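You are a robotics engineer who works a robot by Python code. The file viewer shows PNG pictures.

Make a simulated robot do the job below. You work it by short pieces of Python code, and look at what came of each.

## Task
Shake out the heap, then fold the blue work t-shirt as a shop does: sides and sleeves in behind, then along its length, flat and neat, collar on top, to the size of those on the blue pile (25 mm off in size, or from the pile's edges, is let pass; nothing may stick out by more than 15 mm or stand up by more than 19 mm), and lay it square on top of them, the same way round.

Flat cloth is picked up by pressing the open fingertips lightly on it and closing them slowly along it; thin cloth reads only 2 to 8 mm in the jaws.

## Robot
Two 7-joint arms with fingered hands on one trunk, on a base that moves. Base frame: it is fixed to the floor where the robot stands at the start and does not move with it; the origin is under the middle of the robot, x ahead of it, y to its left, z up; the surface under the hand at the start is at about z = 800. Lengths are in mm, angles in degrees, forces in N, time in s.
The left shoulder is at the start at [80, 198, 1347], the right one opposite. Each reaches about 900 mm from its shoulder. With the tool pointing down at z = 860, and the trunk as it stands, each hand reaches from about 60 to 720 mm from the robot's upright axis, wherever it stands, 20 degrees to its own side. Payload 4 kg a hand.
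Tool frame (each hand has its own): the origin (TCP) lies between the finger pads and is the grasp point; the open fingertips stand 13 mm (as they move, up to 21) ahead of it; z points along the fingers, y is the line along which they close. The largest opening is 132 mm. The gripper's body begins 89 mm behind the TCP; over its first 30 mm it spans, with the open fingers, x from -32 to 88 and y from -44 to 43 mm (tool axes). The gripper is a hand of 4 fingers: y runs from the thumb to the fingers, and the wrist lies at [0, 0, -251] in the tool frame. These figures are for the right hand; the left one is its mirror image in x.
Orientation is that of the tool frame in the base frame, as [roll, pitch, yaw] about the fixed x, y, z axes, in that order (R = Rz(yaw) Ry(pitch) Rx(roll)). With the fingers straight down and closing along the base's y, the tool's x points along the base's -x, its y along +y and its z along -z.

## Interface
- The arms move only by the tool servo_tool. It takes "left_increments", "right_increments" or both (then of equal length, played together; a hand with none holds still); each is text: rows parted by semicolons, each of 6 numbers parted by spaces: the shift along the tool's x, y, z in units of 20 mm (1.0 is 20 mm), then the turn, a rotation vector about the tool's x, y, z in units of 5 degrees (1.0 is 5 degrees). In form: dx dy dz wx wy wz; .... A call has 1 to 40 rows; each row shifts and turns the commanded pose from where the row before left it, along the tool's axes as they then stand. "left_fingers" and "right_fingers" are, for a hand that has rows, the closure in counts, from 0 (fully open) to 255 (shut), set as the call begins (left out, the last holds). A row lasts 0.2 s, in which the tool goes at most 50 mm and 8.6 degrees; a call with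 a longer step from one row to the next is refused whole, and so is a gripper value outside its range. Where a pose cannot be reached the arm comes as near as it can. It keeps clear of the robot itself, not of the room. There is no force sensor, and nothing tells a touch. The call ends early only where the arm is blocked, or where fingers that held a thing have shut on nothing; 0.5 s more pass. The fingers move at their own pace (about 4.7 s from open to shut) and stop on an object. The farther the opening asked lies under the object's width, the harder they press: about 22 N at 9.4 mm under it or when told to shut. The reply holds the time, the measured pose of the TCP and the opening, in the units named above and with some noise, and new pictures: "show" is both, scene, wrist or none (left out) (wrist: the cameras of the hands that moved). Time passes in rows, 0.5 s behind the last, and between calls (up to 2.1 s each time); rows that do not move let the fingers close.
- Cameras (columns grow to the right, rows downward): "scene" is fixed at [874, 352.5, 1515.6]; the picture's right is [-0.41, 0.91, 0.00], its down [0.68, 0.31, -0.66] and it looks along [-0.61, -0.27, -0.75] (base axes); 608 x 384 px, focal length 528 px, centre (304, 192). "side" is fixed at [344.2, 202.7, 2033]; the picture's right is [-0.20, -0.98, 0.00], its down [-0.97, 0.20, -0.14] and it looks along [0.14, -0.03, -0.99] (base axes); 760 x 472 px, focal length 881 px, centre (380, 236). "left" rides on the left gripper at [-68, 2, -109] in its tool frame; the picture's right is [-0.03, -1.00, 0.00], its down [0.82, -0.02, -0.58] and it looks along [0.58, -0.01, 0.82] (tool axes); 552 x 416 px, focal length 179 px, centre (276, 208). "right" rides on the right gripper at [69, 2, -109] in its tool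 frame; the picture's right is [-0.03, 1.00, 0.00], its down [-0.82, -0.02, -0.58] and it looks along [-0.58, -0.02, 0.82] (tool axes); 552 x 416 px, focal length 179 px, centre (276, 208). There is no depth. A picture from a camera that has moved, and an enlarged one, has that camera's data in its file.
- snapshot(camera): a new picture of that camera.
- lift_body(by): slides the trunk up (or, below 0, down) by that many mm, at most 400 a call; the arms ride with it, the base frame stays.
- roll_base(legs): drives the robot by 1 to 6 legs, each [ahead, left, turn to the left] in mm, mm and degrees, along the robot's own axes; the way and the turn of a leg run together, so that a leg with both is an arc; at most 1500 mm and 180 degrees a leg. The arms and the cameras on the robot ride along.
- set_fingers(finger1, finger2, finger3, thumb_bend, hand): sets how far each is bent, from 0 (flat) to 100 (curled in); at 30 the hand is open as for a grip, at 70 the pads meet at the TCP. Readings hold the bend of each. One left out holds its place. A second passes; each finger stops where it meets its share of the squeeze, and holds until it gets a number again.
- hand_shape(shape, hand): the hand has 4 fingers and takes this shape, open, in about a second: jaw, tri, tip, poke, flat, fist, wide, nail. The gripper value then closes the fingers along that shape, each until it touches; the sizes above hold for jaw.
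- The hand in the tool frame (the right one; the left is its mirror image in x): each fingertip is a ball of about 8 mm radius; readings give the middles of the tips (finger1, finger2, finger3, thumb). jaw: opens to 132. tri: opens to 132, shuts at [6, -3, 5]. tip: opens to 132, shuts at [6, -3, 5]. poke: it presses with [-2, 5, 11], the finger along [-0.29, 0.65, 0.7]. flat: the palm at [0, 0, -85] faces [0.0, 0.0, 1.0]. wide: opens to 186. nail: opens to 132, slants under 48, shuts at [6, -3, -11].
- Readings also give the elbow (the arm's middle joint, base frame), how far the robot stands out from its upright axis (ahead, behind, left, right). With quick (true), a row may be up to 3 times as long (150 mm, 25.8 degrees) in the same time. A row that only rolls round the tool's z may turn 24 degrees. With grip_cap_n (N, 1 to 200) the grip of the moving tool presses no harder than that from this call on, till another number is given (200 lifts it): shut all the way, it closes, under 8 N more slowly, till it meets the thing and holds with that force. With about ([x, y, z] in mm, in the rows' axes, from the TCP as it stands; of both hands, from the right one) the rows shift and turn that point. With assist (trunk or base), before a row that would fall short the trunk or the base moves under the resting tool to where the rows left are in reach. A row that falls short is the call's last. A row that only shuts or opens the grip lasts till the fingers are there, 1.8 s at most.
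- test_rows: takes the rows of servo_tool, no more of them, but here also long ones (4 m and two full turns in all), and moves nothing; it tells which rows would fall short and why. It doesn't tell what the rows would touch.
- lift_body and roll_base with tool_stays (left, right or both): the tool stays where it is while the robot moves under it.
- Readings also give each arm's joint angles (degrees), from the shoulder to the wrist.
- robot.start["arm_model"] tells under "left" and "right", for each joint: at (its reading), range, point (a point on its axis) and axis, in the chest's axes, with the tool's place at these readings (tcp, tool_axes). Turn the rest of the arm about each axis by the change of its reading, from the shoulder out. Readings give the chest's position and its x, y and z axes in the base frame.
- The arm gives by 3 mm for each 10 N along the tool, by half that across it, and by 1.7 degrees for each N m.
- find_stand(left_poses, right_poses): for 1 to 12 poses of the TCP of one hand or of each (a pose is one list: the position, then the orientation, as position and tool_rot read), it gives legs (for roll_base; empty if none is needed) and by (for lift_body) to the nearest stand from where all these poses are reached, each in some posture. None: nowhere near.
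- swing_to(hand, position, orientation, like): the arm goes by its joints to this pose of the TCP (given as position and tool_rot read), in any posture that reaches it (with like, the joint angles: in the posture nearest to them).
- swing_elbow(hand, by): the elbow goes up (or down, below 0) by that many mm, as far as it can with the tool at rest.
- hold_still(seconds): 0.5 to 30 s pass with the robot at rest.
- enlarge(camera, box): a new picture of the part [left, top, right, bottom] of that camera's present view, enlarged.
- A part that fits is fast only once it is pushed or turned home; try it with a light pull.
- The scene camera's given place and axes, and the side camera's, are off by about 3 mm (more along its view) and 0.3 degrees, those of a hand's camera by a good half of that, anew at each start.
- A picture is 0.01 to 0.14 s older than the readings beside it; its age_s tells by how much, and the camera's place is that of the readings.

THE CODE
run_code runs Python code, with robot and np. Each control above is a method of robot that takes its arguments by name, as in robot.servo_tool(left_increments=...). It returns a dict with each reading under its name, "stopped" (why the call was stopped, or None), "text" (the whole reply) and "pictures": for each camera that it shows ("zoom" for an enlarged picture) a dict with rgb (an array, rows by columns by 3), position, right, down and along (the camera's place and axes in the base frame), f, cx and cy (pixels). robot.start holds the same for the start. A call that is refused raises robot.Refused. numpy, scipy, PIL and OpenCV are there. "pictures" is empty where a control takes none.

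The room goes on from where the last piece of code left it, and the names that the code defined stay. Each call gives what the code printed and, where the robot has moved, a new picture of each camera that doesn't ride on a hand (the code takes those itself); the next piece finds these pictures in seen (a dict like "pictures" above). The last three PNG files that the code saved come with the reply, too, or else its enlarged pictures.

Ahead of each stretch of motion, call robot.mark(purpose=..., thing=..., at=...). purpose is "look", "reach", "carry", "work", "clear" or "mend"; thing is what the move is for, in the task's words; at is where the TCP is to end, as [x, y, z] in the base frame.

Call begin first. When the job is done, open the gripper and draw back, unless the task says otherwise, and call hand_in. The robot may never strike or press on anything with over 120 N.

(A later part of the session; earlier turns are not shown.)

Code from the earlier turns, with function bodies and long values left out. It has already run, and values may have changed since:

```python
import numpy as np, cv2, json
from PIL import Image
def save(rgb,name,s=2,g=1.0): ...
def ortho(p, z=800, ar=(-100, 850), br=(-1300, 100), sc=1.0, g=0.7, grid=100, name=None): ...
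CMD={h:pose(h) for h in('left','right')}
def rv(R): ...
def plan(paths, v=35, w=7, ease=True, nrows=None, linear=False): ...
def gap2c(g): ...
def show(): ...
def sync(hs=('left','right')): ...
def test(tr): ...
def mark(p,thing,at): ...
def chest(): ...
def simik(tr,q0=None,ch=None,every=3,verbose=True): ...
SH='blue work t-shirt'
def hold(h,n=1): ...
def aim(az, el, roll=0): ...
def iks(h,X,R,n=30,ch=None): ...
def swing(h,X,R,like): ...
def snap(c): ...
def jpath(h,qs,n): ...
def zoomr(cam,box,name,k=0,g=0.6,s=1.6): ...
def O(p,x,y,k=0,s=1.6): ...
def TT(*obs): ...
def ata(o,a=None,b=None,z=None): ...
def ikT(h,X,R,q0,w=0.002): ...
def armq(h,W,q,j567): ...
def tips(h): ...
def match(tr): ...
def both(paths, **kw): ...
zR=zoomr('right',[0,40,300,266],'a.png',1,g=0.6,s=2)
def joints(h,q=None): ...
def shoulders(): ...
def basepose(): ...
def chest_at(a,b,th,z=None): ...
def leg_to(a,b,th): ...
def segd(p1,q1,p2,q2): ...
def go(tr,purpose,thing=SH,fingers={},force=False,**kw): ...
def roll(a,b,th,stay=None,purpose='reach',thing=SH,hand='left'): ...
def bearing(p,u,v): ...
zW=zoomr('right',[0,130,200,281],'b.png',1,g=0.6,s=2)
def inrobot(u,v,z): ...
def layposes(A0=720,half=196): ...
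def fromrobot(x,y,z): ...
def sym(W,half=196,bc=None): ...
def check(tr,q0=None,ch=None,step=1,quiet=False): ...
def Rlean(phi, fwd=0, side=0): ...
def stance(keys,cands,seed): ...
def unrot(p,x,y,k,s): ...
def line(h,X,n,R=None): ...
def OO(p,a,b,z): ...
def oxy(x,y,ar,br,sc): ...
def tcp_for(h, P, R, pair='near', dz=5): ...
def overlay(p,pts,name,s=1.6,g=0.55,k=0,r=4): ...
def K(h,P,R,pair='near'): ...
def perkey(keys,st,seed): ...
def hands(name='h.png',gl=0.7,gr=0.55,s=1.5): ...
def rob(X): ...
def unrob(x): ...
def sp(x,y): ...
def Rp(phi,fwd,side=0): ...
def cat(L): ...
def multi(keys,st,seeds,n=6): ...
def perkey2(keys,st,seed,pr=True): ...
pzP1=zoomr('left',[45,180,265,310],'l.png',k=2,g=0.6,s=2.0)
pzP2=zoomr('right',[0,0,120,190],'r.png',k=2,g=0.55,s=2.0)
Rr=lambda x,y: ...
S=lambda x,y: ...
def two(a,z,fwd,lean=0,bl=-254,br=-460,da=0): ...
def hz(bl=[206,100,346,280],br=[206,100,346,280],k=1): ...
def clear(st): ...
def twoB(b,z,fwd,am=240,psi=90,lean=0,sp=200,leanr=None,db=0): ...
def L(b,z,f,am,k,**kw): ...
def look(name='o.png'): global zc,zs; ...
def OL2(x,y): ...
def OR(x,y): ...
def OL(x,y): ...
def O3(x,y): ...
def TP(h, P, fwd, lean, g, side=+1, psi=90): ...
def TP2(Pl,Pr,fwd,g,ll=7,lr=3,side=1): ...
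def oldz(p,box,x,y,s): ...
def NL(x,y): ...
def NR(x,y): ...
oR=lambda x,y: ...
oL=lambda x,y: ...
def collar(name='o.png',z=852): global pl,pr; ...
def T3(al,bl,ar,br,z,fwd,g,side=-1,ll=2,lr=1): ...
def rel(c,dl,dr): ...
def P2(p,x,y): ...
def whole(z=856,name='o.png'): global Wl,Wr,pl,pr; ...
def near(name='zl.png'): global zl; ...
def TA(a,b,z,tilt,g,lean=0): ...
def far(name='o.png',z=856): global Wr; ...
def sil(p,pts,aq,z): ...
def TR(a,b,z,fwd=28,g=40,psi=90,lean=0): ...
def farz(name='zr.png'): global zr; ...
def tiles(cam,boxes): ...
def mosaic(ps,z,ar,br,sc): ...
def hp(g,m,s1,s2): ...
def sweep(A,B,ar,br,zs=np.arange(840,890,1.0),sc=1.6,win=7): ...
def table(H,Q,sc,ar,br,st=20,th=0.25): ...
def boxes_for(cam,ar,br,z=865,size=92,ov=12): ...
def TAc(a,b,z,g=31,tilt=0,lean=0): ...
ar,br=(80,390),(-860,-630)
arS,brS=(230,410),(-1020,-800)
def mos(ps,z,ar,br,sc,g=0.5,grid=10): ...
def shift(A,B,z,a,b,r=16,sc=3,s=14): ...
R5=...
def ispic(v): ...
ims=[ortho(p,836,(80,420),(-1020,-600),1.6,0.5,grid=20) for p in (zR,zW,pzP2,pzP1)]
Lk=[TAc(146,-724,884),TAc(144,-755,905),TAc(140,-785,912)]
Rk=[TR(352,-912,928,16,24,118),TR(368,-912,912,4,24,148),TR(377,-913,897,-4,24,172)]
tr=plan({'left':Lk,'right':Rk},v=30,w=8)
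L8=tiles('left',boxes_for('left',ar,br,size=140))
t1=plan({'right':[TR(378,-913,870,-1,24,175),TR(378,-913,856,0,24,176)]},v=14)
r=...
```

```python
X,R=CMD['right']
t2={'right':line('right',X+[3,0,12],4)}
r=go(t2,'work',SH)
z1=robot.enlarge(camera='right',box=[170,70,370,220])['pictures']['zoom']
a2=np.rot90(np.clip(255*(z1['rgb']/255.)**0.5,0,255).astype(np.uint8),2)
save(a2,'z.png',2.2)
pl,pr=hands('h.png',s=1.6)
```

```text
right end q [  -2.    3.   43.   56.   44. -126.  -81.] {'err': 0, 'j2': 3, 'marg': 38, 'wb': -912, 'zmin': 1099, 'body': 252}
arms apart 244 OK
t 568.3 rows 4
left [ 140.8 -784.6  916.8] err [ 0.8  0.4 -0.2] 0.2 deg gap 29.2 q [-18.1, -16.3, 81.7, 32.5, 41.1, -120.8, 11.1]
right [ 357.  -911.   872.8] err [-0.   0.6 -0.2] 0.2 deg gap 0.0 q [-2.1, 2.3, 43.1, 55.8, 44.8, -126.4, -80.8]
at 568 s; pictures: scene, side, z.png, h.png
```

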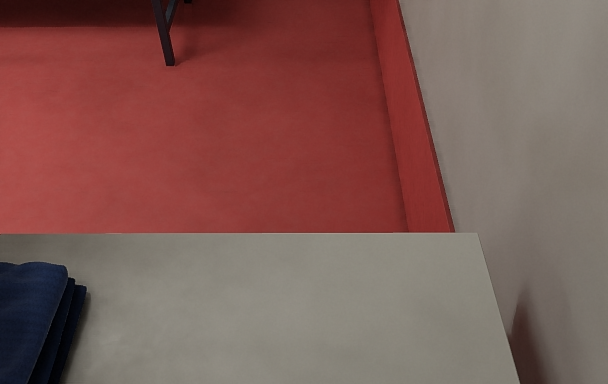

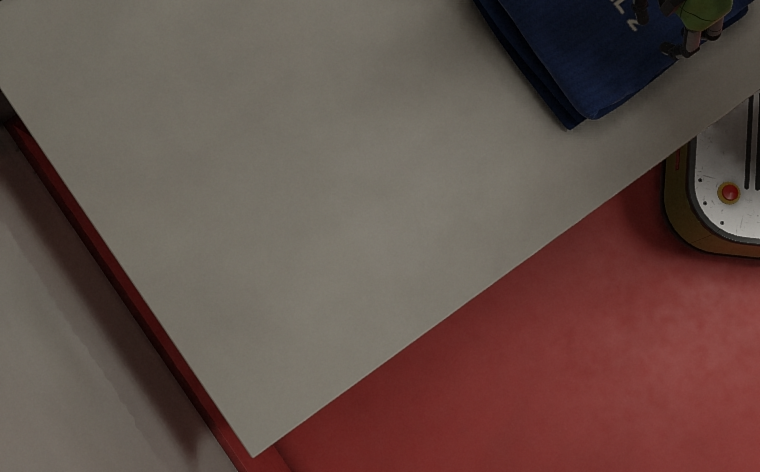

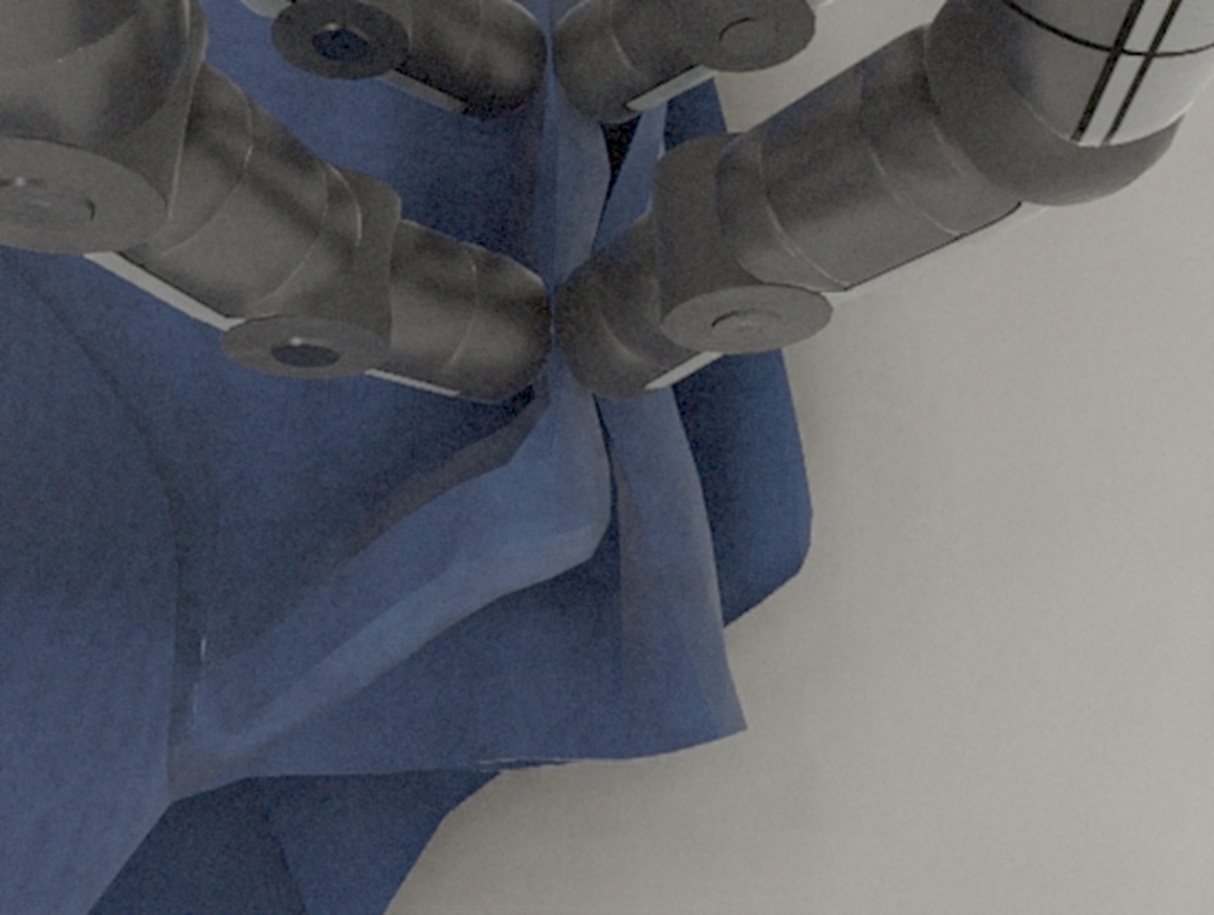

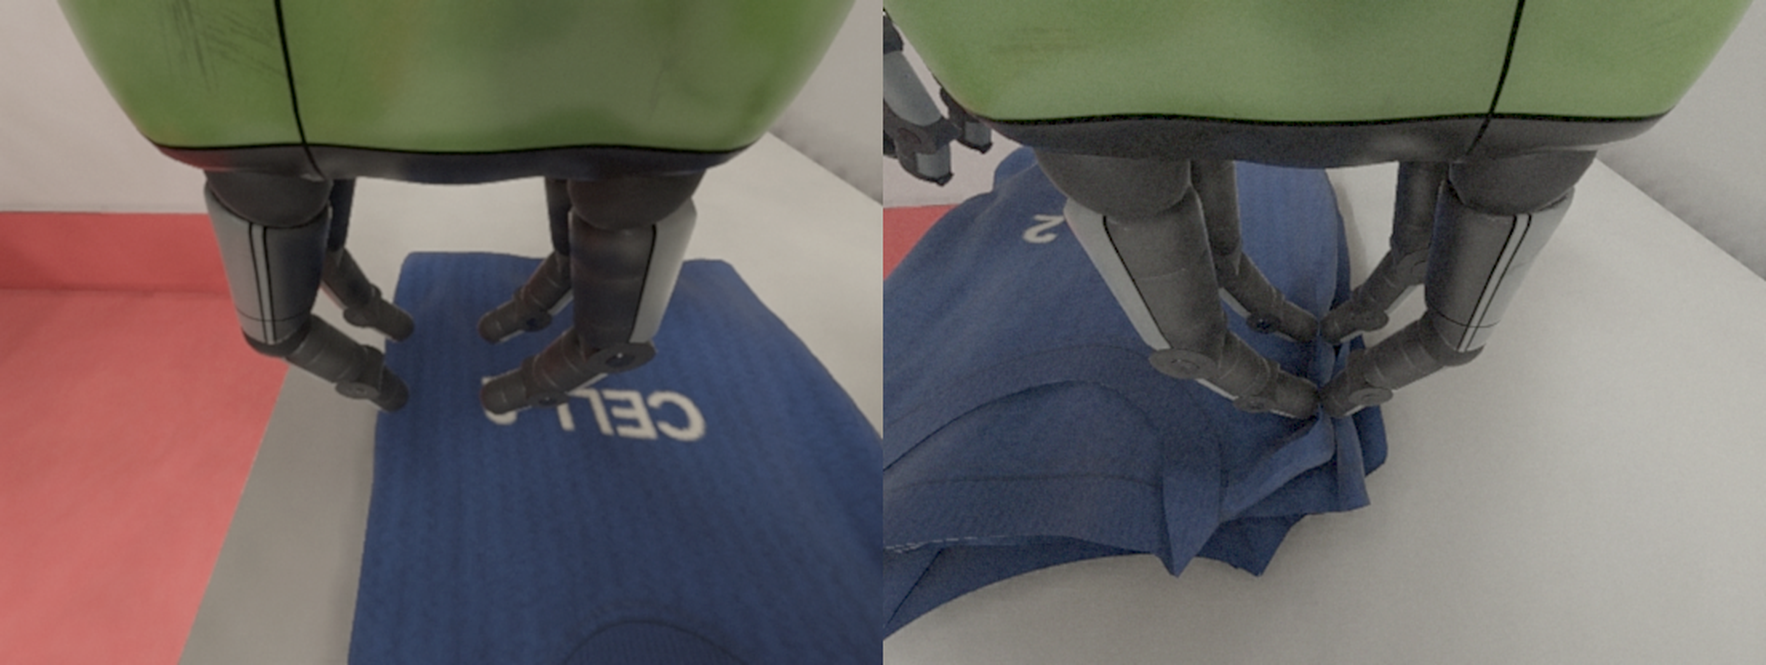

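```python
Ra=[z1];L9=tiles('left',boxes_for('left',ar,br,size=140))
X,R=CMD['right']
t2={'right':line('right',X+[1,-8,2],4)}
r=go(t2,'work',SH)
z1=robot.enlarge(camera='right',box=[170,70,370,220])['pictures']['zoom'];Rb=[z1]
a2=np.rot90(np.clip(255*(z1['rgb']/255.)**0.5,0,255).astype(np.uint8),2)
save(a2,'z.png',2.2)
A_,B_=(300,400),(-1000,-880)
Image.fromarray(np.hstack([mos(Ra,848,A_,B_,7),mos(Rb,848,A_,B_,7)])).save('o.png')
L10=tiles('left',boxes_for('left',ar,br,size=140))
for a,b in[(340,-700),(340,-760),(320,-800),(250,-830),(170,-830),(130,-830)]: print((a,b),shift(L8,L9,860,a,b,s=20),shift(L8,L10,860,a,b,s=20))
```

```text
right end q [  -2.    1.   44.   57.   45. -127.  -81.] {'err': 0, 'j2': 1, 'marg': 37, 'wb': -914, 'zmin': 1100, 'body': 249}
arms apart 247 OK
t 569.6 rows 4
left [ 140.8 -784.5  916.8] err [ 0.8  0.5 -0.2] 0.2 deg gap 29.2 q [-18.1, -16.3, 81.6, 32.5, 41.1, -120.8, 11.1]
right [ 358.4 -919.   874.8] err [ 0.3  0.6 -0.2] 0.2 deg gap 0.0 q [-1.3, 0.8, 44.1, 56.8, 45.5, -127.3, -81.0]
(340, -700) (0.7, -1.0, 0.72) (5.7, -6.7, 0.65)
(340, -760) (0.7, -1.3, 0.8) (5.3, -7.3, 0.75)
(320, -800) (1.3, -1.0, 0.68) (4.7, -7.7, 0.78)
(250, -830) (3.0, -2.7, 0.52) (8.7, -7.3, 0.56)
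(170, -830) (1.3, -1.3, 0.73) (3.7, -4.0, 0.74)
(130, -830) (0.0, -0.7, 0.77) (2.0, -2.3, 0.73)
at 570 s; pictures: scene, side, z.png, o.png
```

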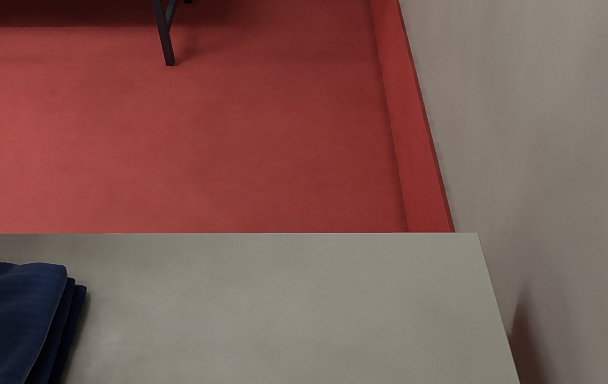

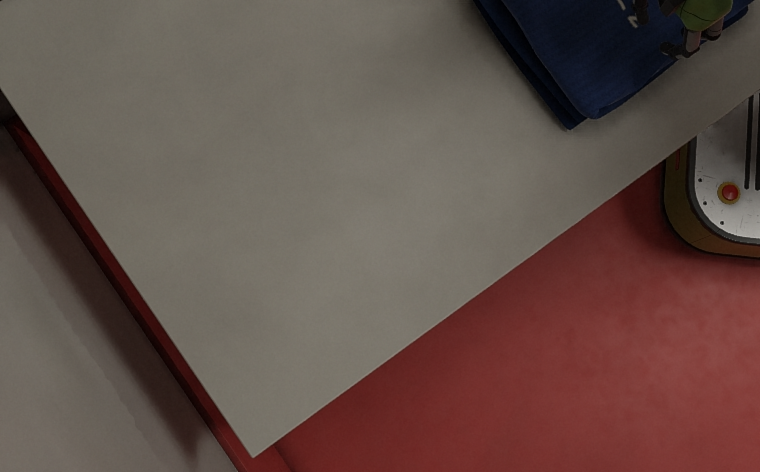

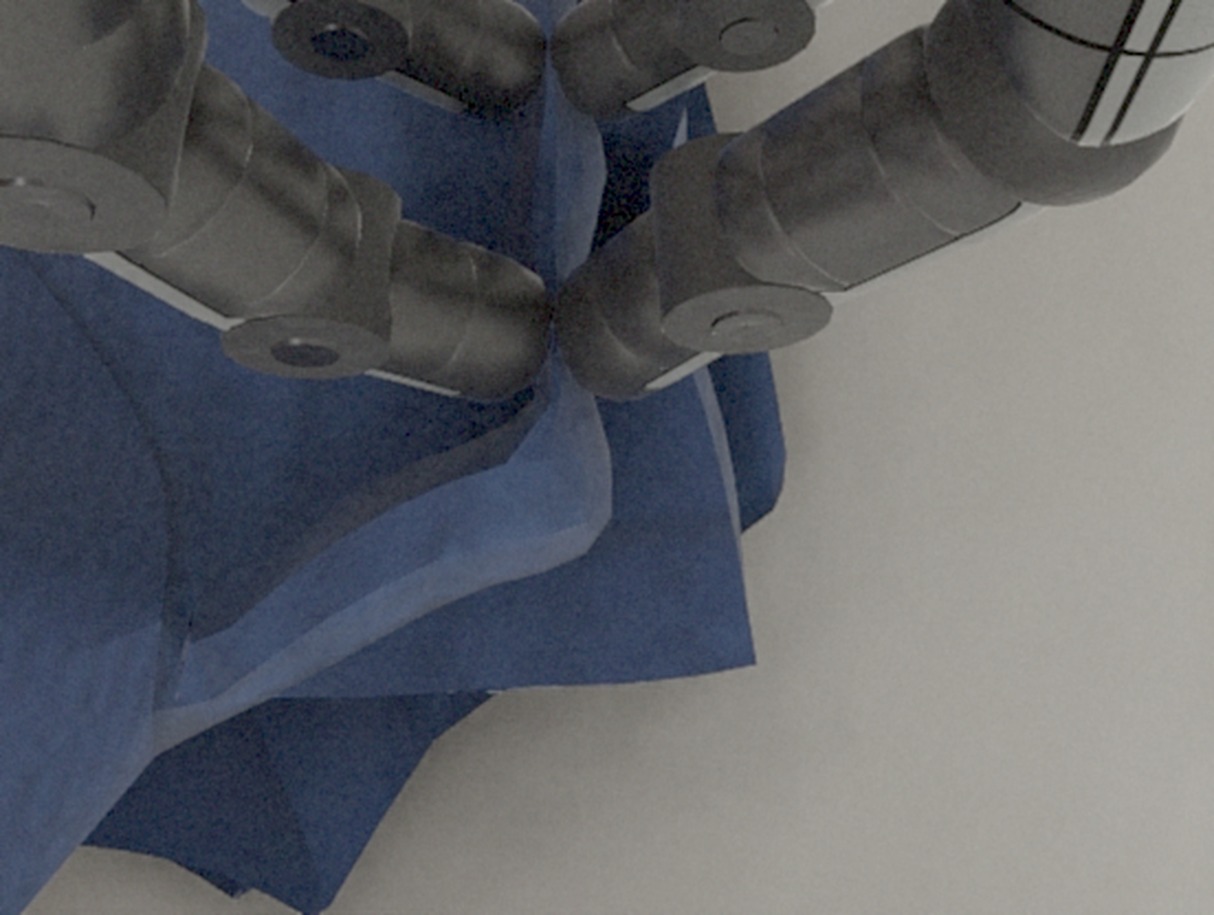

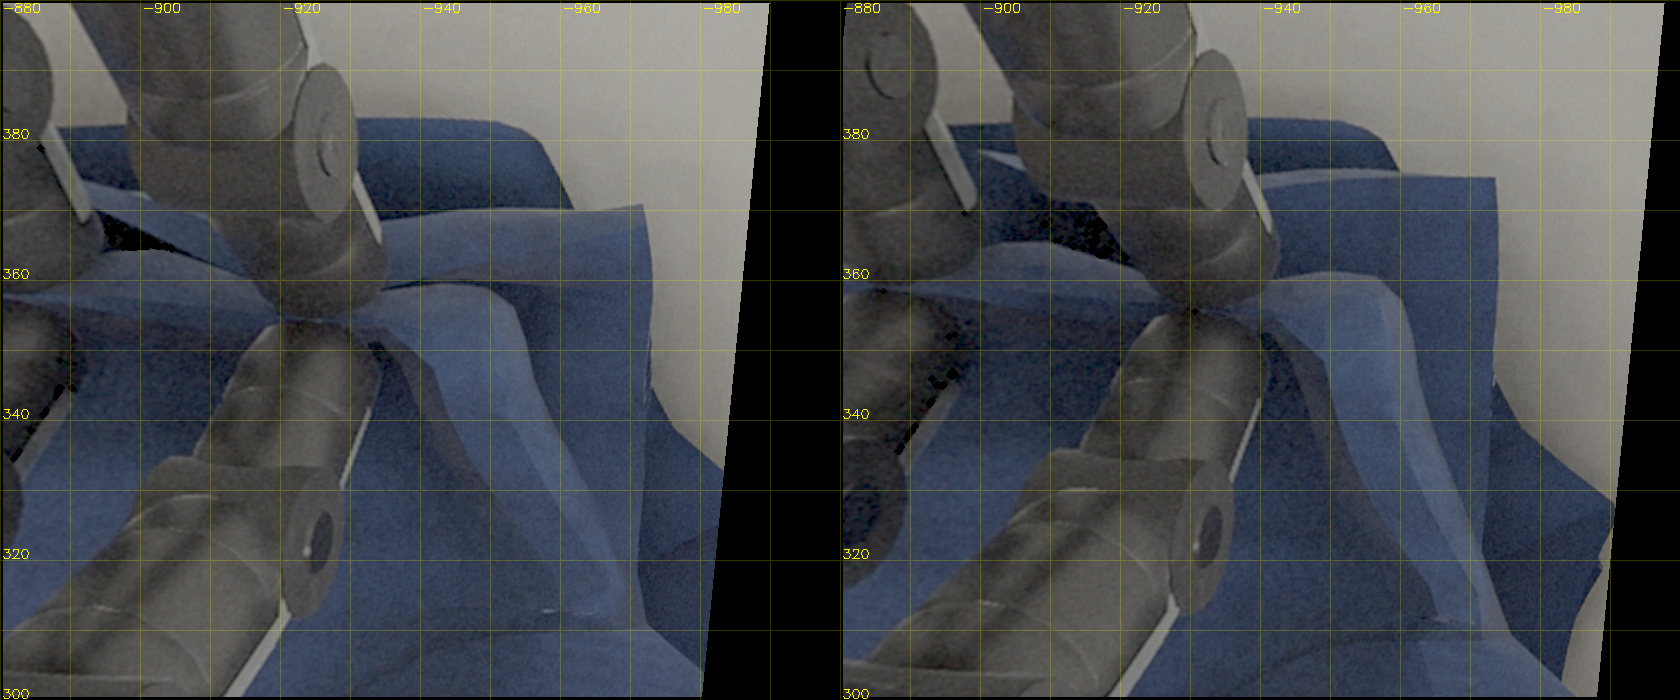

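```python
X,R=CMD['right']
t2={'right':line('right',X+[2,-7.5,0],3)};X1=t2['right'][-1][0]
t2['right']+=[(X1+[0,-0.2*i,-3.8*i],R) for i in (1,2,3)]
r=go(t2,'work',SH)
z1=robot.enlarge(camera='right',box=[170,70,370,220])['pictures']['zoom'];Ra=[z1]
L10=tiles('left',boxes_for('left',ar,br,size=140))
for a,b in[(340,-700),(340,-760),(320,-800),(250,-830),(170,-830),(130,-830)]: print((a,b),shift(L8,L10,860,a,b,s=20))
X,R=CMD['right']
t3={'right':[(X,R)]+line('right',X+[14,-1,0],6)}
r=go(t3,'work',SH,fingers={'right':gap2c(30)})
z1=robot.enlarge(camera='right',box=[170,70,370,220])['pictures']['zoom'];Rb=[z1]
a2=np.rot90(np.clip(255*(z1['rgb']/255.)**0.5,0,255).astype(np.uint8),2)
save(a2,'z.png',2.2)
Image.fromarray(np.hstack([mos(Ra,852,A_,B_,7),mos(Rb,852,A_,B_,7)])).save('o.png')
L10=tiles('left',boxes_for('left',ar,br,size=140))
for a,b in[(340,-700),(340,-760),(320,-800),(250,-830),(170,-830),(130,-830)]: print((a,b),shift(L8,L10,860,a,b,s=20))
pl,pr=hands('h.png',s=1.6)
```

```text
right end q [  -1.    1.   42.   57.   44. -125.  -83.] {'err': 0, 'j2': 0, 'marg': 37, 'wb': -922, 'zmin': 1095, 'body': 247}
arms apart 253 OK
t 571.2 rows 6
left [ 140.7 -784.6  916.9] err [ 0.7  0.4 -0.1] 0.2 deg gap 29.2 q [-18.1, -16.3, 81.6, 32.5, 41.1, -120.7, 11.1]
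right [ 360.2 -927.3  864.4] err [0.1 0.4 0.8] 0.2 deg gap 0.0 q [-0.4, 0.1, 43.0, 57.6, 44.3, -125.5, -83.0]
(340, -700) (11.0, -15.0, 0.49)
(340, -760) (7.7, -16.7, 0.67)
(320, -800) (4.7, -16.3, 0.76)
(250, -830) (15.0, -14.0, 0.41)
(170, -830) (7.7, -7.7, 0.66)
(130, -830) (6.7, -5.0, 0.65)
right end q [   1.    3.   41.   56.   43. -124.  -85.] {'err': 0, 'j2': 1, 'marg': 39, 'wb': -928, 'zmin': 1096, 'body': 248}
arms apart 258 OK
t 573.7 rows 7
left [ 140.8 -784.6  916.8] err [ 0.8  0.4 -0.2] 0.2 deg gap 29.2 q [-18.1, -16.3, 81.6, 32.5, 41.1, -120.8, 11.1]
right [ 374.  -928.8  863.7] err [ 0.  -0.1  0.1] 0.3 deg gap 29.2 q [1.0, 2.3, 41.7, 56.0, 43.9, -124.7, -85.0]
(340, -700) (10.0, -15.0, 0.49)
(340, -760) (7.7, -16.3, 0.78)
(320, -800) (6.3, -15.7, 0.76)
(250, -830) (12.3, -13.7, 0.47)
(170, -830) (6.3, -7.0, 0.62)
(130, -830) (5.3, -4.3, 0.63)
at 574 s; pictures: scene, side, z.png, o.png, h.png
```

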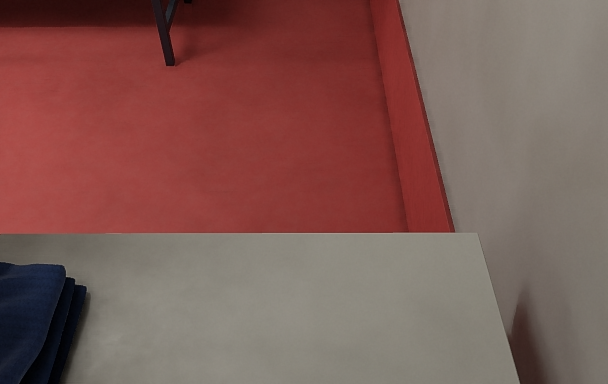

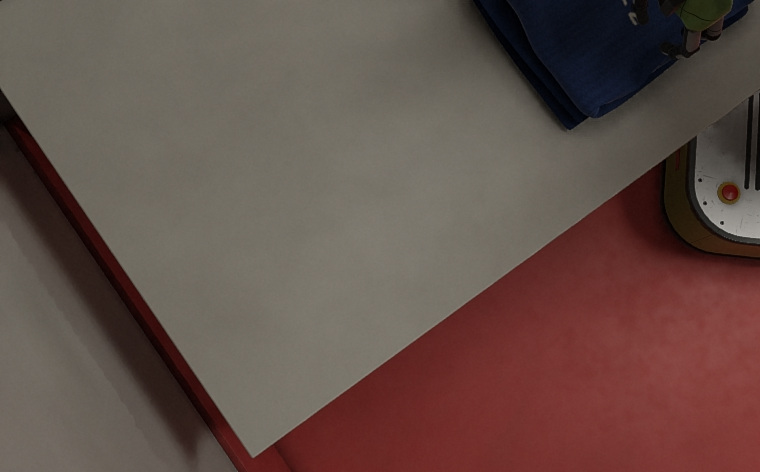

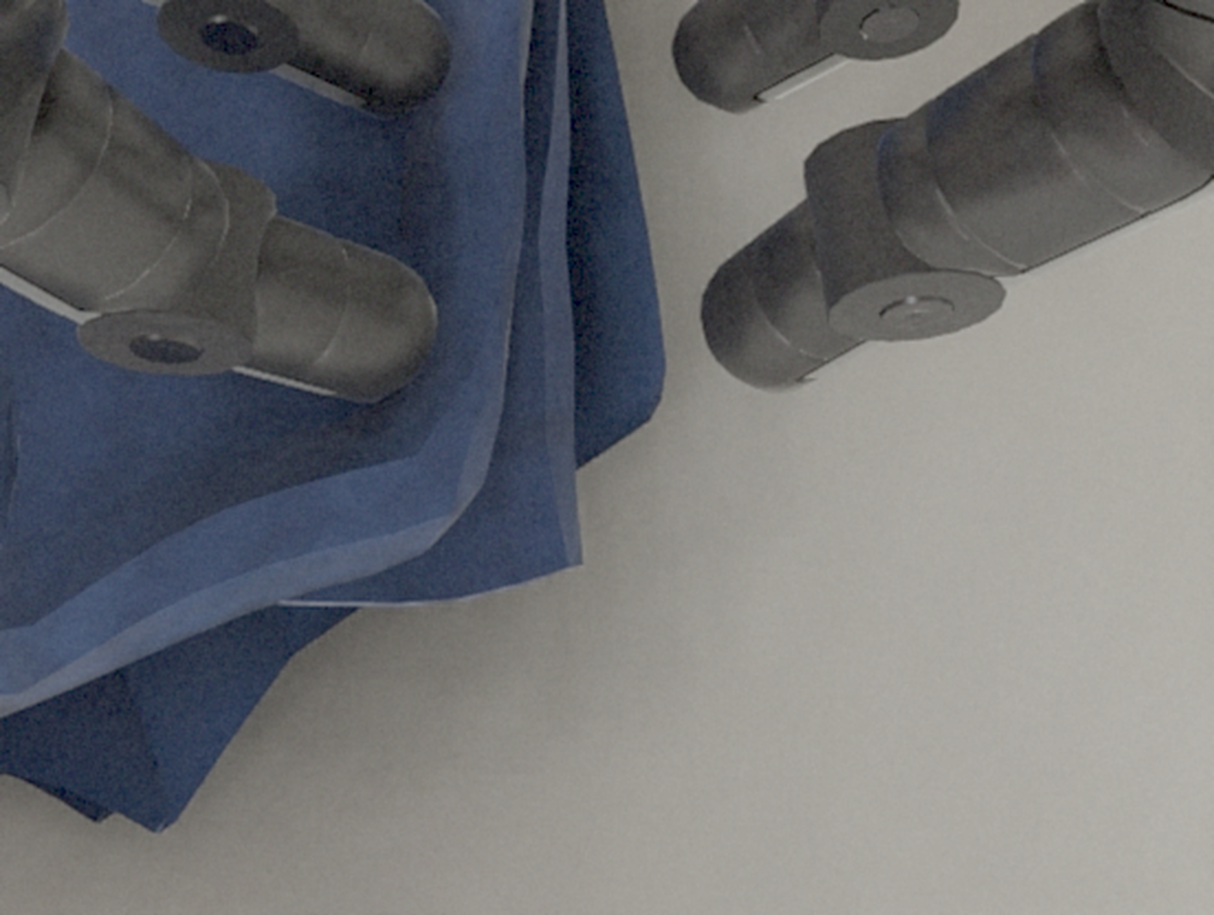

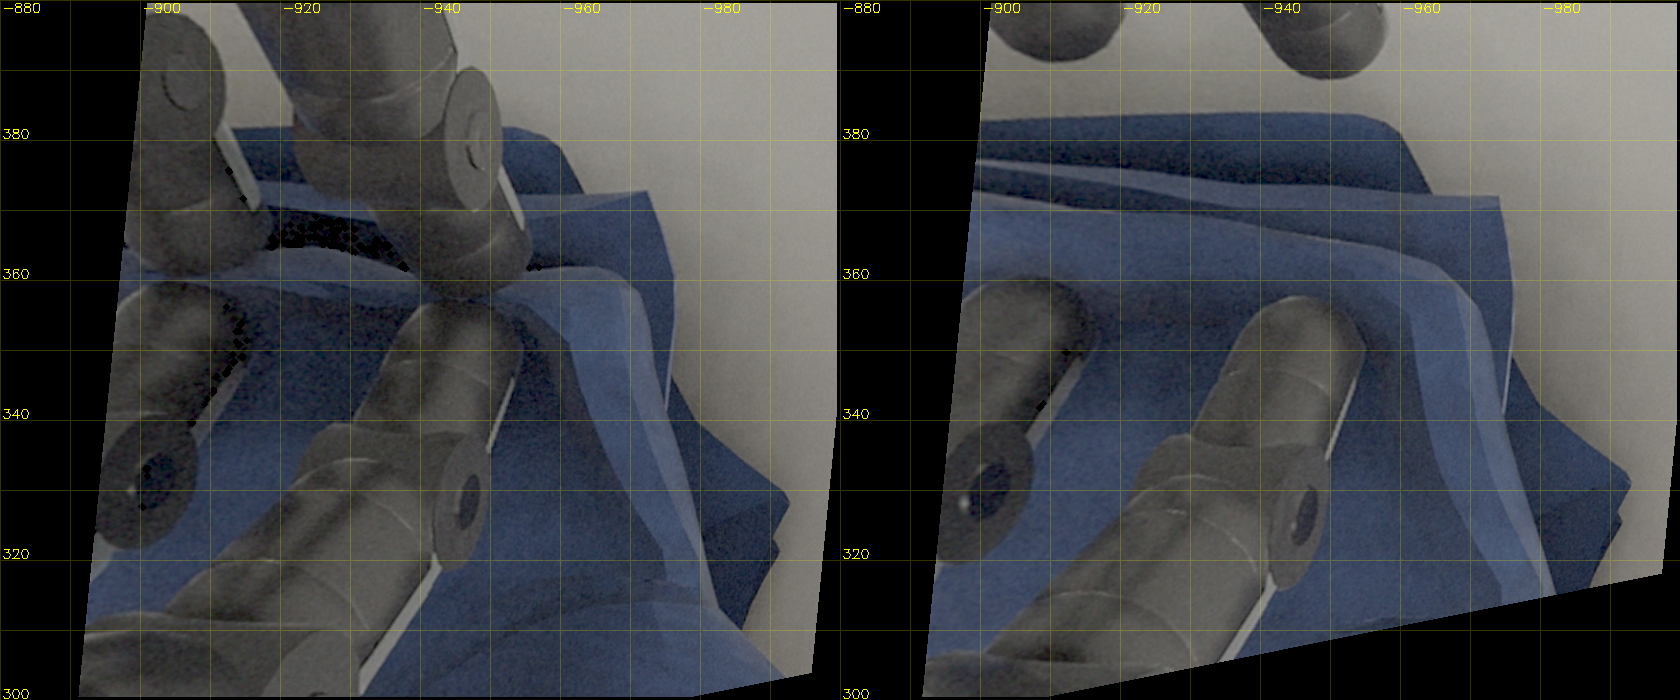

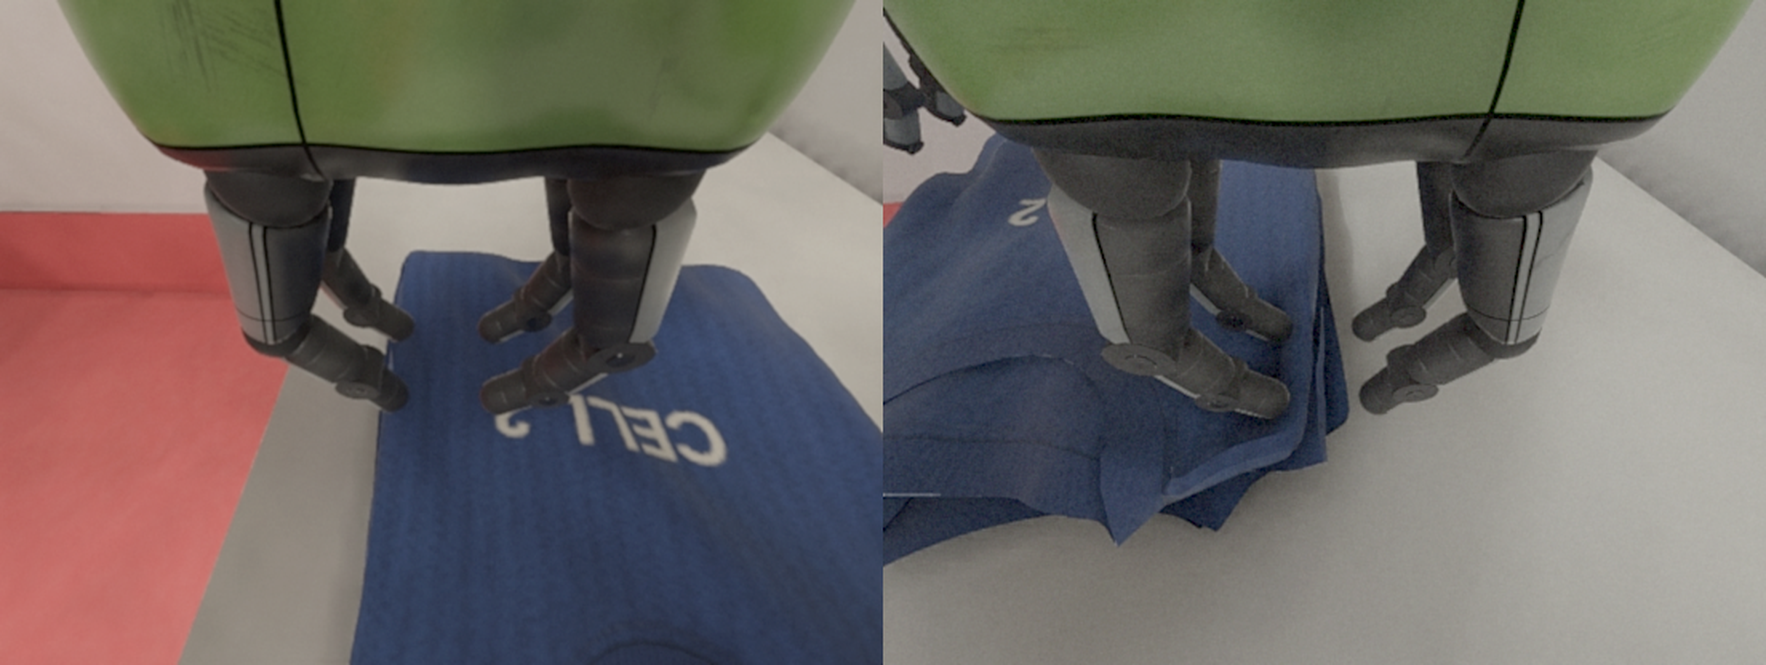

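```python
X,R=CMD['right']
t3={'right':line('right',X+[12,-5,-0.8],4)};X1=t3['right'][-1][0]
CM=CMD['right'];CMD['right']=t3['right'][-1]
t3['right']+=plan({'right':[(X1+[1,-1,18],R),(np.array([362,-932,912.]),R)]},v=16)['right'];CMD['right']=CM
r=go(t3,'work',SH)
if r:
    R7=tiles('right',boxes_for('right',arS,brS,z=858,size=150))
    Image.fromarray(np.hstack([mos(R7,848,arS,brS,4),mos(R7,862,arS,brS,4)])).save('o.png')
    pl,pr=hands('h.png',s=1.6);look('l.png')
    L11=tiles('left',boxes_for('left',ar,br,size=140))
    for a,b in[(340,-700),(340,-760),(320,-800),(250,-830),(170,-830),(130,-830)]: print((a,b),shift(L8,L11,860,a,b,s=20))
```

```text
right end q [  -0.   -2.   52.   57.   50. -135.  -77.] {'err': 0, 'j2': -2, 'marg': 29, 'wb': -930, 'zmin': 1099, 'body': 243}
arms apart 261 OK
t 576.3 rows 10
left [ 141.  -784.4  916.7] err [ 1.   0.6 -0.3] 0.2 deg gap 29.2 q [-18.1, -16.3, 81.6, 32.5, 41.1, -120.8, 11.1]
right [ 362.  -931.2  912.4] err [0.  0.8 0.4] 0.2 deg gap 29.9 q [0.0, -2.8, 52.3, 57.1, 50.9, -135.6, -76.8]
(340, -700) (11.0, -14.7, 0.54)
(340, -760) (9.7, -15.3, 0.77)
(320, -800) (7.7, -14.7, 0.76)
(250, -830) (12.7, -13.0, 0.59)
(170, -830) (9.3, -8.0, 0.69)
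(130, -830) (8.7, -6.0, 0.68)
at 576 s; pictures: scene, side, o.png, h.png, l.png
```

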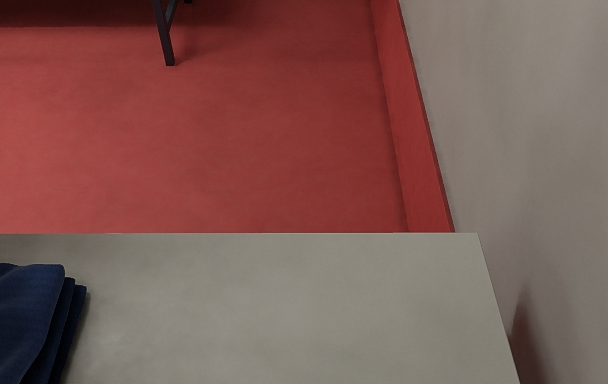

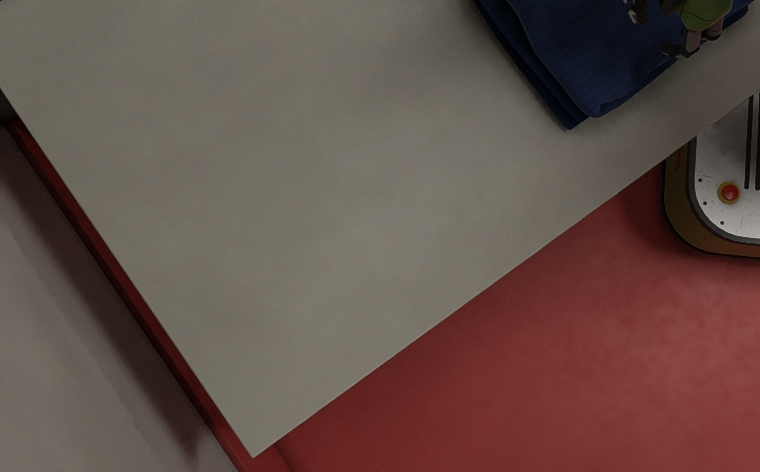

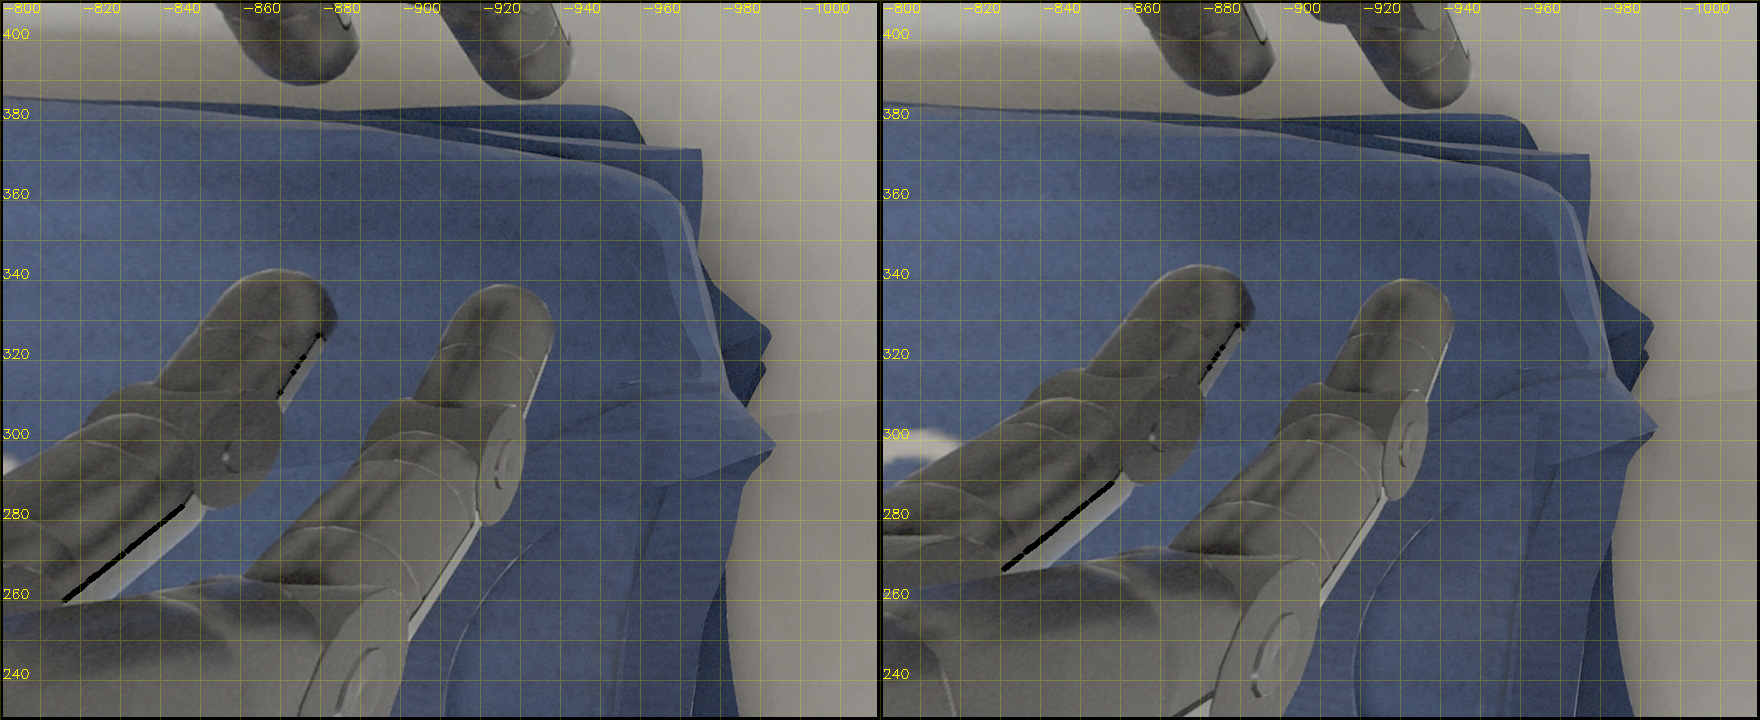

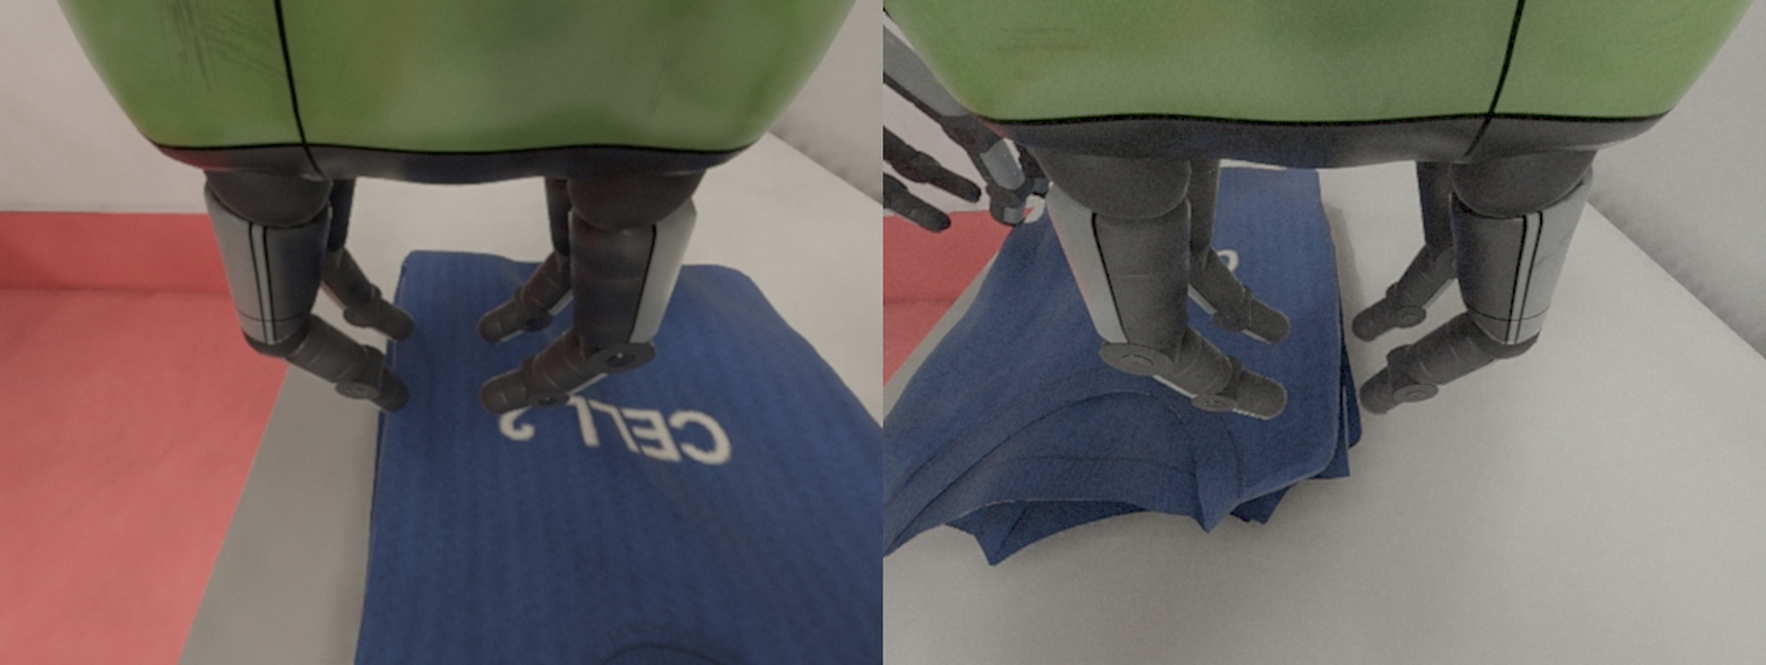

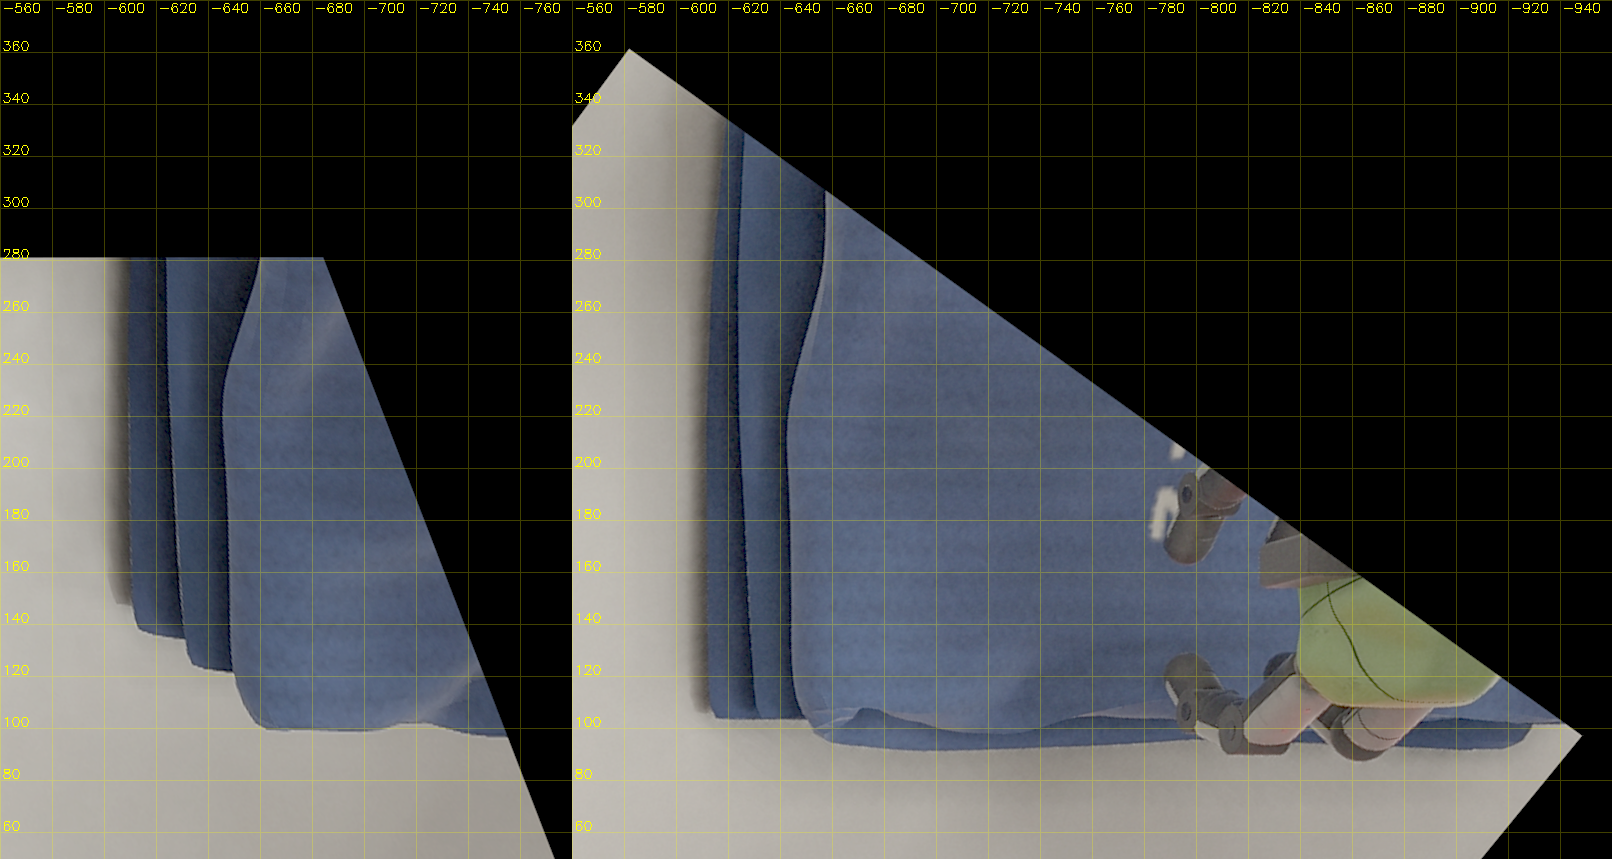

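```python
def TRc(a,b,z,g=30,psi=176,fwd=0,lean=0):
    X,R=TR(a,b,z,fwd,g,psi,lean);return (X+ (g/2+8)*np.array([np.cos(np.radians(psi)),np.sin(np.radians(psi)),0]),R)
print(TRc(320,-700,900)[0])
for name,Lk,Rk in[('R fold, L near shoulder',[TAc(130,-830,912),TAc(125,-890,912)],[TRc(350,-820,912),TRc(325,-705,905)]),
                  ('R fold, L stays aside',[TAc(120,-800,915),TAc(100,-820,920)],[TRc(350,-820,912),TRc(325,-705,905)]),
                  ('L fold, R at shoulder',[TAc(220,-740,912),TAc(300,-705,905)],[TRc(355,-940,912),TRc(340,-945,905)])]:
    print(name);check(plan({'left':Lk,'right':Rk},v=35))
```

```text
[ 274.1 -696.8  905. ]
R fold, L near shoulder
left end q [ -31.  -35.   92.   41.   41. -121.   24.] {'err': 0, 'j2': -35, 'marg': 43, 'wb': -787, 'zmin': 1168, 'body': 234}
right end q [ -21.   54.    9.   23.   32. -104.  -74.] {'err': 0, 'j2': -2, 'marg': 29, 'wb': -702, 'zmin': 1113, 'body': 244}
arms apart 86 NOT OK
R fold, L stays aside
left end q [ -19.  -33.   91.   41.   43. -123.   14.] {'err': 0, 'j2': -33, 'marg': 41, 'wb': -786, 'zmin': 1169, 'body': 233}
right end q [ -21.   54.    9.   23.   32. -104.  -74.] {'err': 0, 'j2': -2, 'marg': 29, 'wb': -702, 'zmin': 1113, 'body': 244}
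arms apart 128 NOT OK
L fold, R at shoulder
left end q [-19.  58.  10.  13.  30. -98.   0.] {'err': 0, 'j2': -13, 'marg': 44, 'wb': -705, 'zmin': 1161, 'body': 236}
right end q [  -7.  -16.   59.   65.   52. -138.  -69.] {'err': 0, 'j2': -16, 'marg': 25, 'wb': -932, 'zmin': 1102, 'body': 228}
arms apart 206 OK
at 576 s; pictures: none, as the robot has not moved
```

```python
def TRc(a,b,z,g=30,psi=176,fwd=0,lean=0):
    X,R=TR(a,b,z,fwd,g,psi,lean);return (X-(g/2+8)*np.array([np.cos(np.radians(psi)),np.sin(np.radians(psi)),0]),R)
arW,brW=(84,396),(-1000,-630)
L11=tiles('left',boxes_for('left',arW,brW,size=140));R7=tiles('right',boxes_for('right',arW,brW,size=140))
Lk=[TAc(220,-745,914),TAc(298,-706,910)]
Rk=[TRc(345,-938,908),TRc(325,-946,906)]
tr=plan({'left':Lk,'right':Rk},v=35)
r=go(tr,'reach',SH)
if r:
    L12=tiles('left',boxes_for('left',arW,brW,size=140));R8=tiles('right',boxes_for('right',arW,brW,size=140))
    pl,pr=hands('h.png',s=1.6);look('l.png')
    H,Q,sc=sweep(L11,L12,arW,(-880,-630),zs=np.arange(842,895,1.0),win=6);table(H,Q,sc,arW,(-880,-630),14,0.3)
    H,Q,sc=sweep(R7,R8,arW,(-1000,-780),zs=np.arange(842,895,1.0),win=6);table(H,Q,sc,arW,(-1000,-780),14,0.3)
```

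```text
left end q [-19.  55.  15.  13.  31. -99.   1.] {'err': 0, 'j2': -13, 'marg': 44, 'wb': -706, 'zmin': 1166, 'body': 236}
right end q [  -3.  -12.   57.   62.   52. -138.  -73.] {'err': 0, 'j2': -12, 'marg': 26, 'wb': -933, 'zmin': 1104, 'body': 230}
arms apart 224 OK
t 578.8 rows 8
left [ 299.3 -705.3  915.3] err [1.3 0.7 0.3] 0.2 deg gap 29.2 q [-19.1, 52.2, 17.9, 14.8, 31.5, -102.0, 2.5]
right [ 325.6 -945.8  910.8] err [ 0.6  0.2 -0.2] 0.2 deg gap 29.9 q [-2.5, -12.5, 58.3, 62.4, 53.0, -138.5, -72.3]
     -640 -654 -668 -682 -696 -710 -724 -738 -752 -766 -780 -794 -808 -822 -836 -850 -864 -878
 386    .    .    .    .    .  847  847  843  845  861  858  859  855    .    .    .    .    .
 372    .    .    .    .    .    .  872  873  874  874  874  873    .    .    .    .    .    .
 358    .    .  867    .    .  845  873  874  874  874  873  870  867    .    .    .    .    .
 344    .    .  867  869    .  842  875  875  874  873  870  867  864    .    .    .    .    .
 330    .    .    .  870  870    .  875  875  874  872  868  845  860    .    .    .    .    .
 316    .    .    .    .  870  875  874  873    .  867  860  859  858    .    .    .    .    .
 302    .    .    .    .    .    .  870  871  862  893  858  858    .    .    .    .    .    .
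 288    .    .    .    .    .    .    .    .  858  855  856  856  856    .    .    .    .    .
 274    .    .    .    .    .    .    .    .    .  854  854    .    .    .    .    .    .    .
 260    .    .    .    .    .    .    .    .    .  854  854    .    .    .    .    .    .    .
 246    .    .    .    .    .    .    .    .    .  842  854    .    .    .    .    .    .    .
 232    .    .    .    .    .  854  855    .    .    .  864  863  863    .    .    .    .    .
 218    .    .    .    .    .    .    .    .    .    .    .  864  850    .    .    .    .    .
 204    .    .    .    .    .    .    .    .    .    .    .  857  846    .    .    .    .    .
 190    .    .    .    .  868  885    .    .  860    .    .    .  854    .    .    .    .    .
 176    .    .    .  866    .  863    .    .  858  858  893    .  854    .    .    .    .    .
 162    .    .  866  864  862  862  861  862  862  861  859  856  855    .    .    .    .    .
 148    .  865  867  865  864  863  865  865  864  863  861  859  858    .    .    .    .    .
 134    .  866  867  867  867  867    .    .  850  862  861  861  861    .    .    .    .    .
 120    .  866  868  868  867  867    .    .    .    .    .    .  849    .    .    .    .    .
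 106    .  852  851    .    .    .    .    .    .    .    .    .    .    .    .    .    .    .
  92    .    .    .    .    .    .    .    .    .    .    .    .    .    .    .    .    .    .
     -790 -804 -818 -832 -846 -860 -874 -888 -902 -916 -930 -944 -958 -972 -986
 386    .    .    .    .    .    .    .    .    .    .    .    .    .    .    .
 372  875  873  872  871  865  866  865    .    .  862    .    .    .    .    .
 358  875  872  869  869  863  865  863  863    .  863  863    .  848  854    .
 344  873  872  864  864  862  861  860  864  861  861  861  856  859  860    .
 330  869  867  862  862  859  861    .    .  861  863    .  861  859  860  861
 316  865  860  860  859  864    .    .  858  860    .    .  862  861  861  860
 302  862  860  860    .    .    .    .    .    .    .    .    .  862  861  856
 288  860  871    .    .    .    .    .    .    .    .    .    .  859  857  852
 274    .    .    .    .    .    .    .    .    .    .    .    .  858  856    .
 260    .    .    .    .    .    .    .    .    .    .    .    .  855  853    .
 246    .    .    .    .    .    .    .    .    .    .    .  851  853  850    .
 232    .    .    .    .    .    .    .    .    .    .  847  850  852  851  853
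 218    .    .    .    .    .    .    .    .    .    .  874  855  856  853    .
 204    .    .    .    .    .    .    .    .    .  849  859  859  861  861    .
 190    .    .    .    .    .    .    .    .    .  856  856  859  862  860    .
 176    .    .    .    .    .    .    .  857  858  856  856  856  857  856    .
 162    .    .    .    .    .    .  860  858  856  856  857  857  857  857    .
 148    .    .    .    .  862  864  862  861  860  861  860  858  858  857    .
 134    .    .    .  864  868  867  864  863  862  861  863  864  856    .    .
 120    .  872    .  866  865  865  865  864  864  860  860    .    .    .    .
 106    .    .  860    .  857  858  858  858  857  855    .    .    .    .    .
  92    .    .    .    .    .    .    .    .    .    .    .    .    .    .    .
at 579 s; pictures: scene, side, h.png, l.png
```

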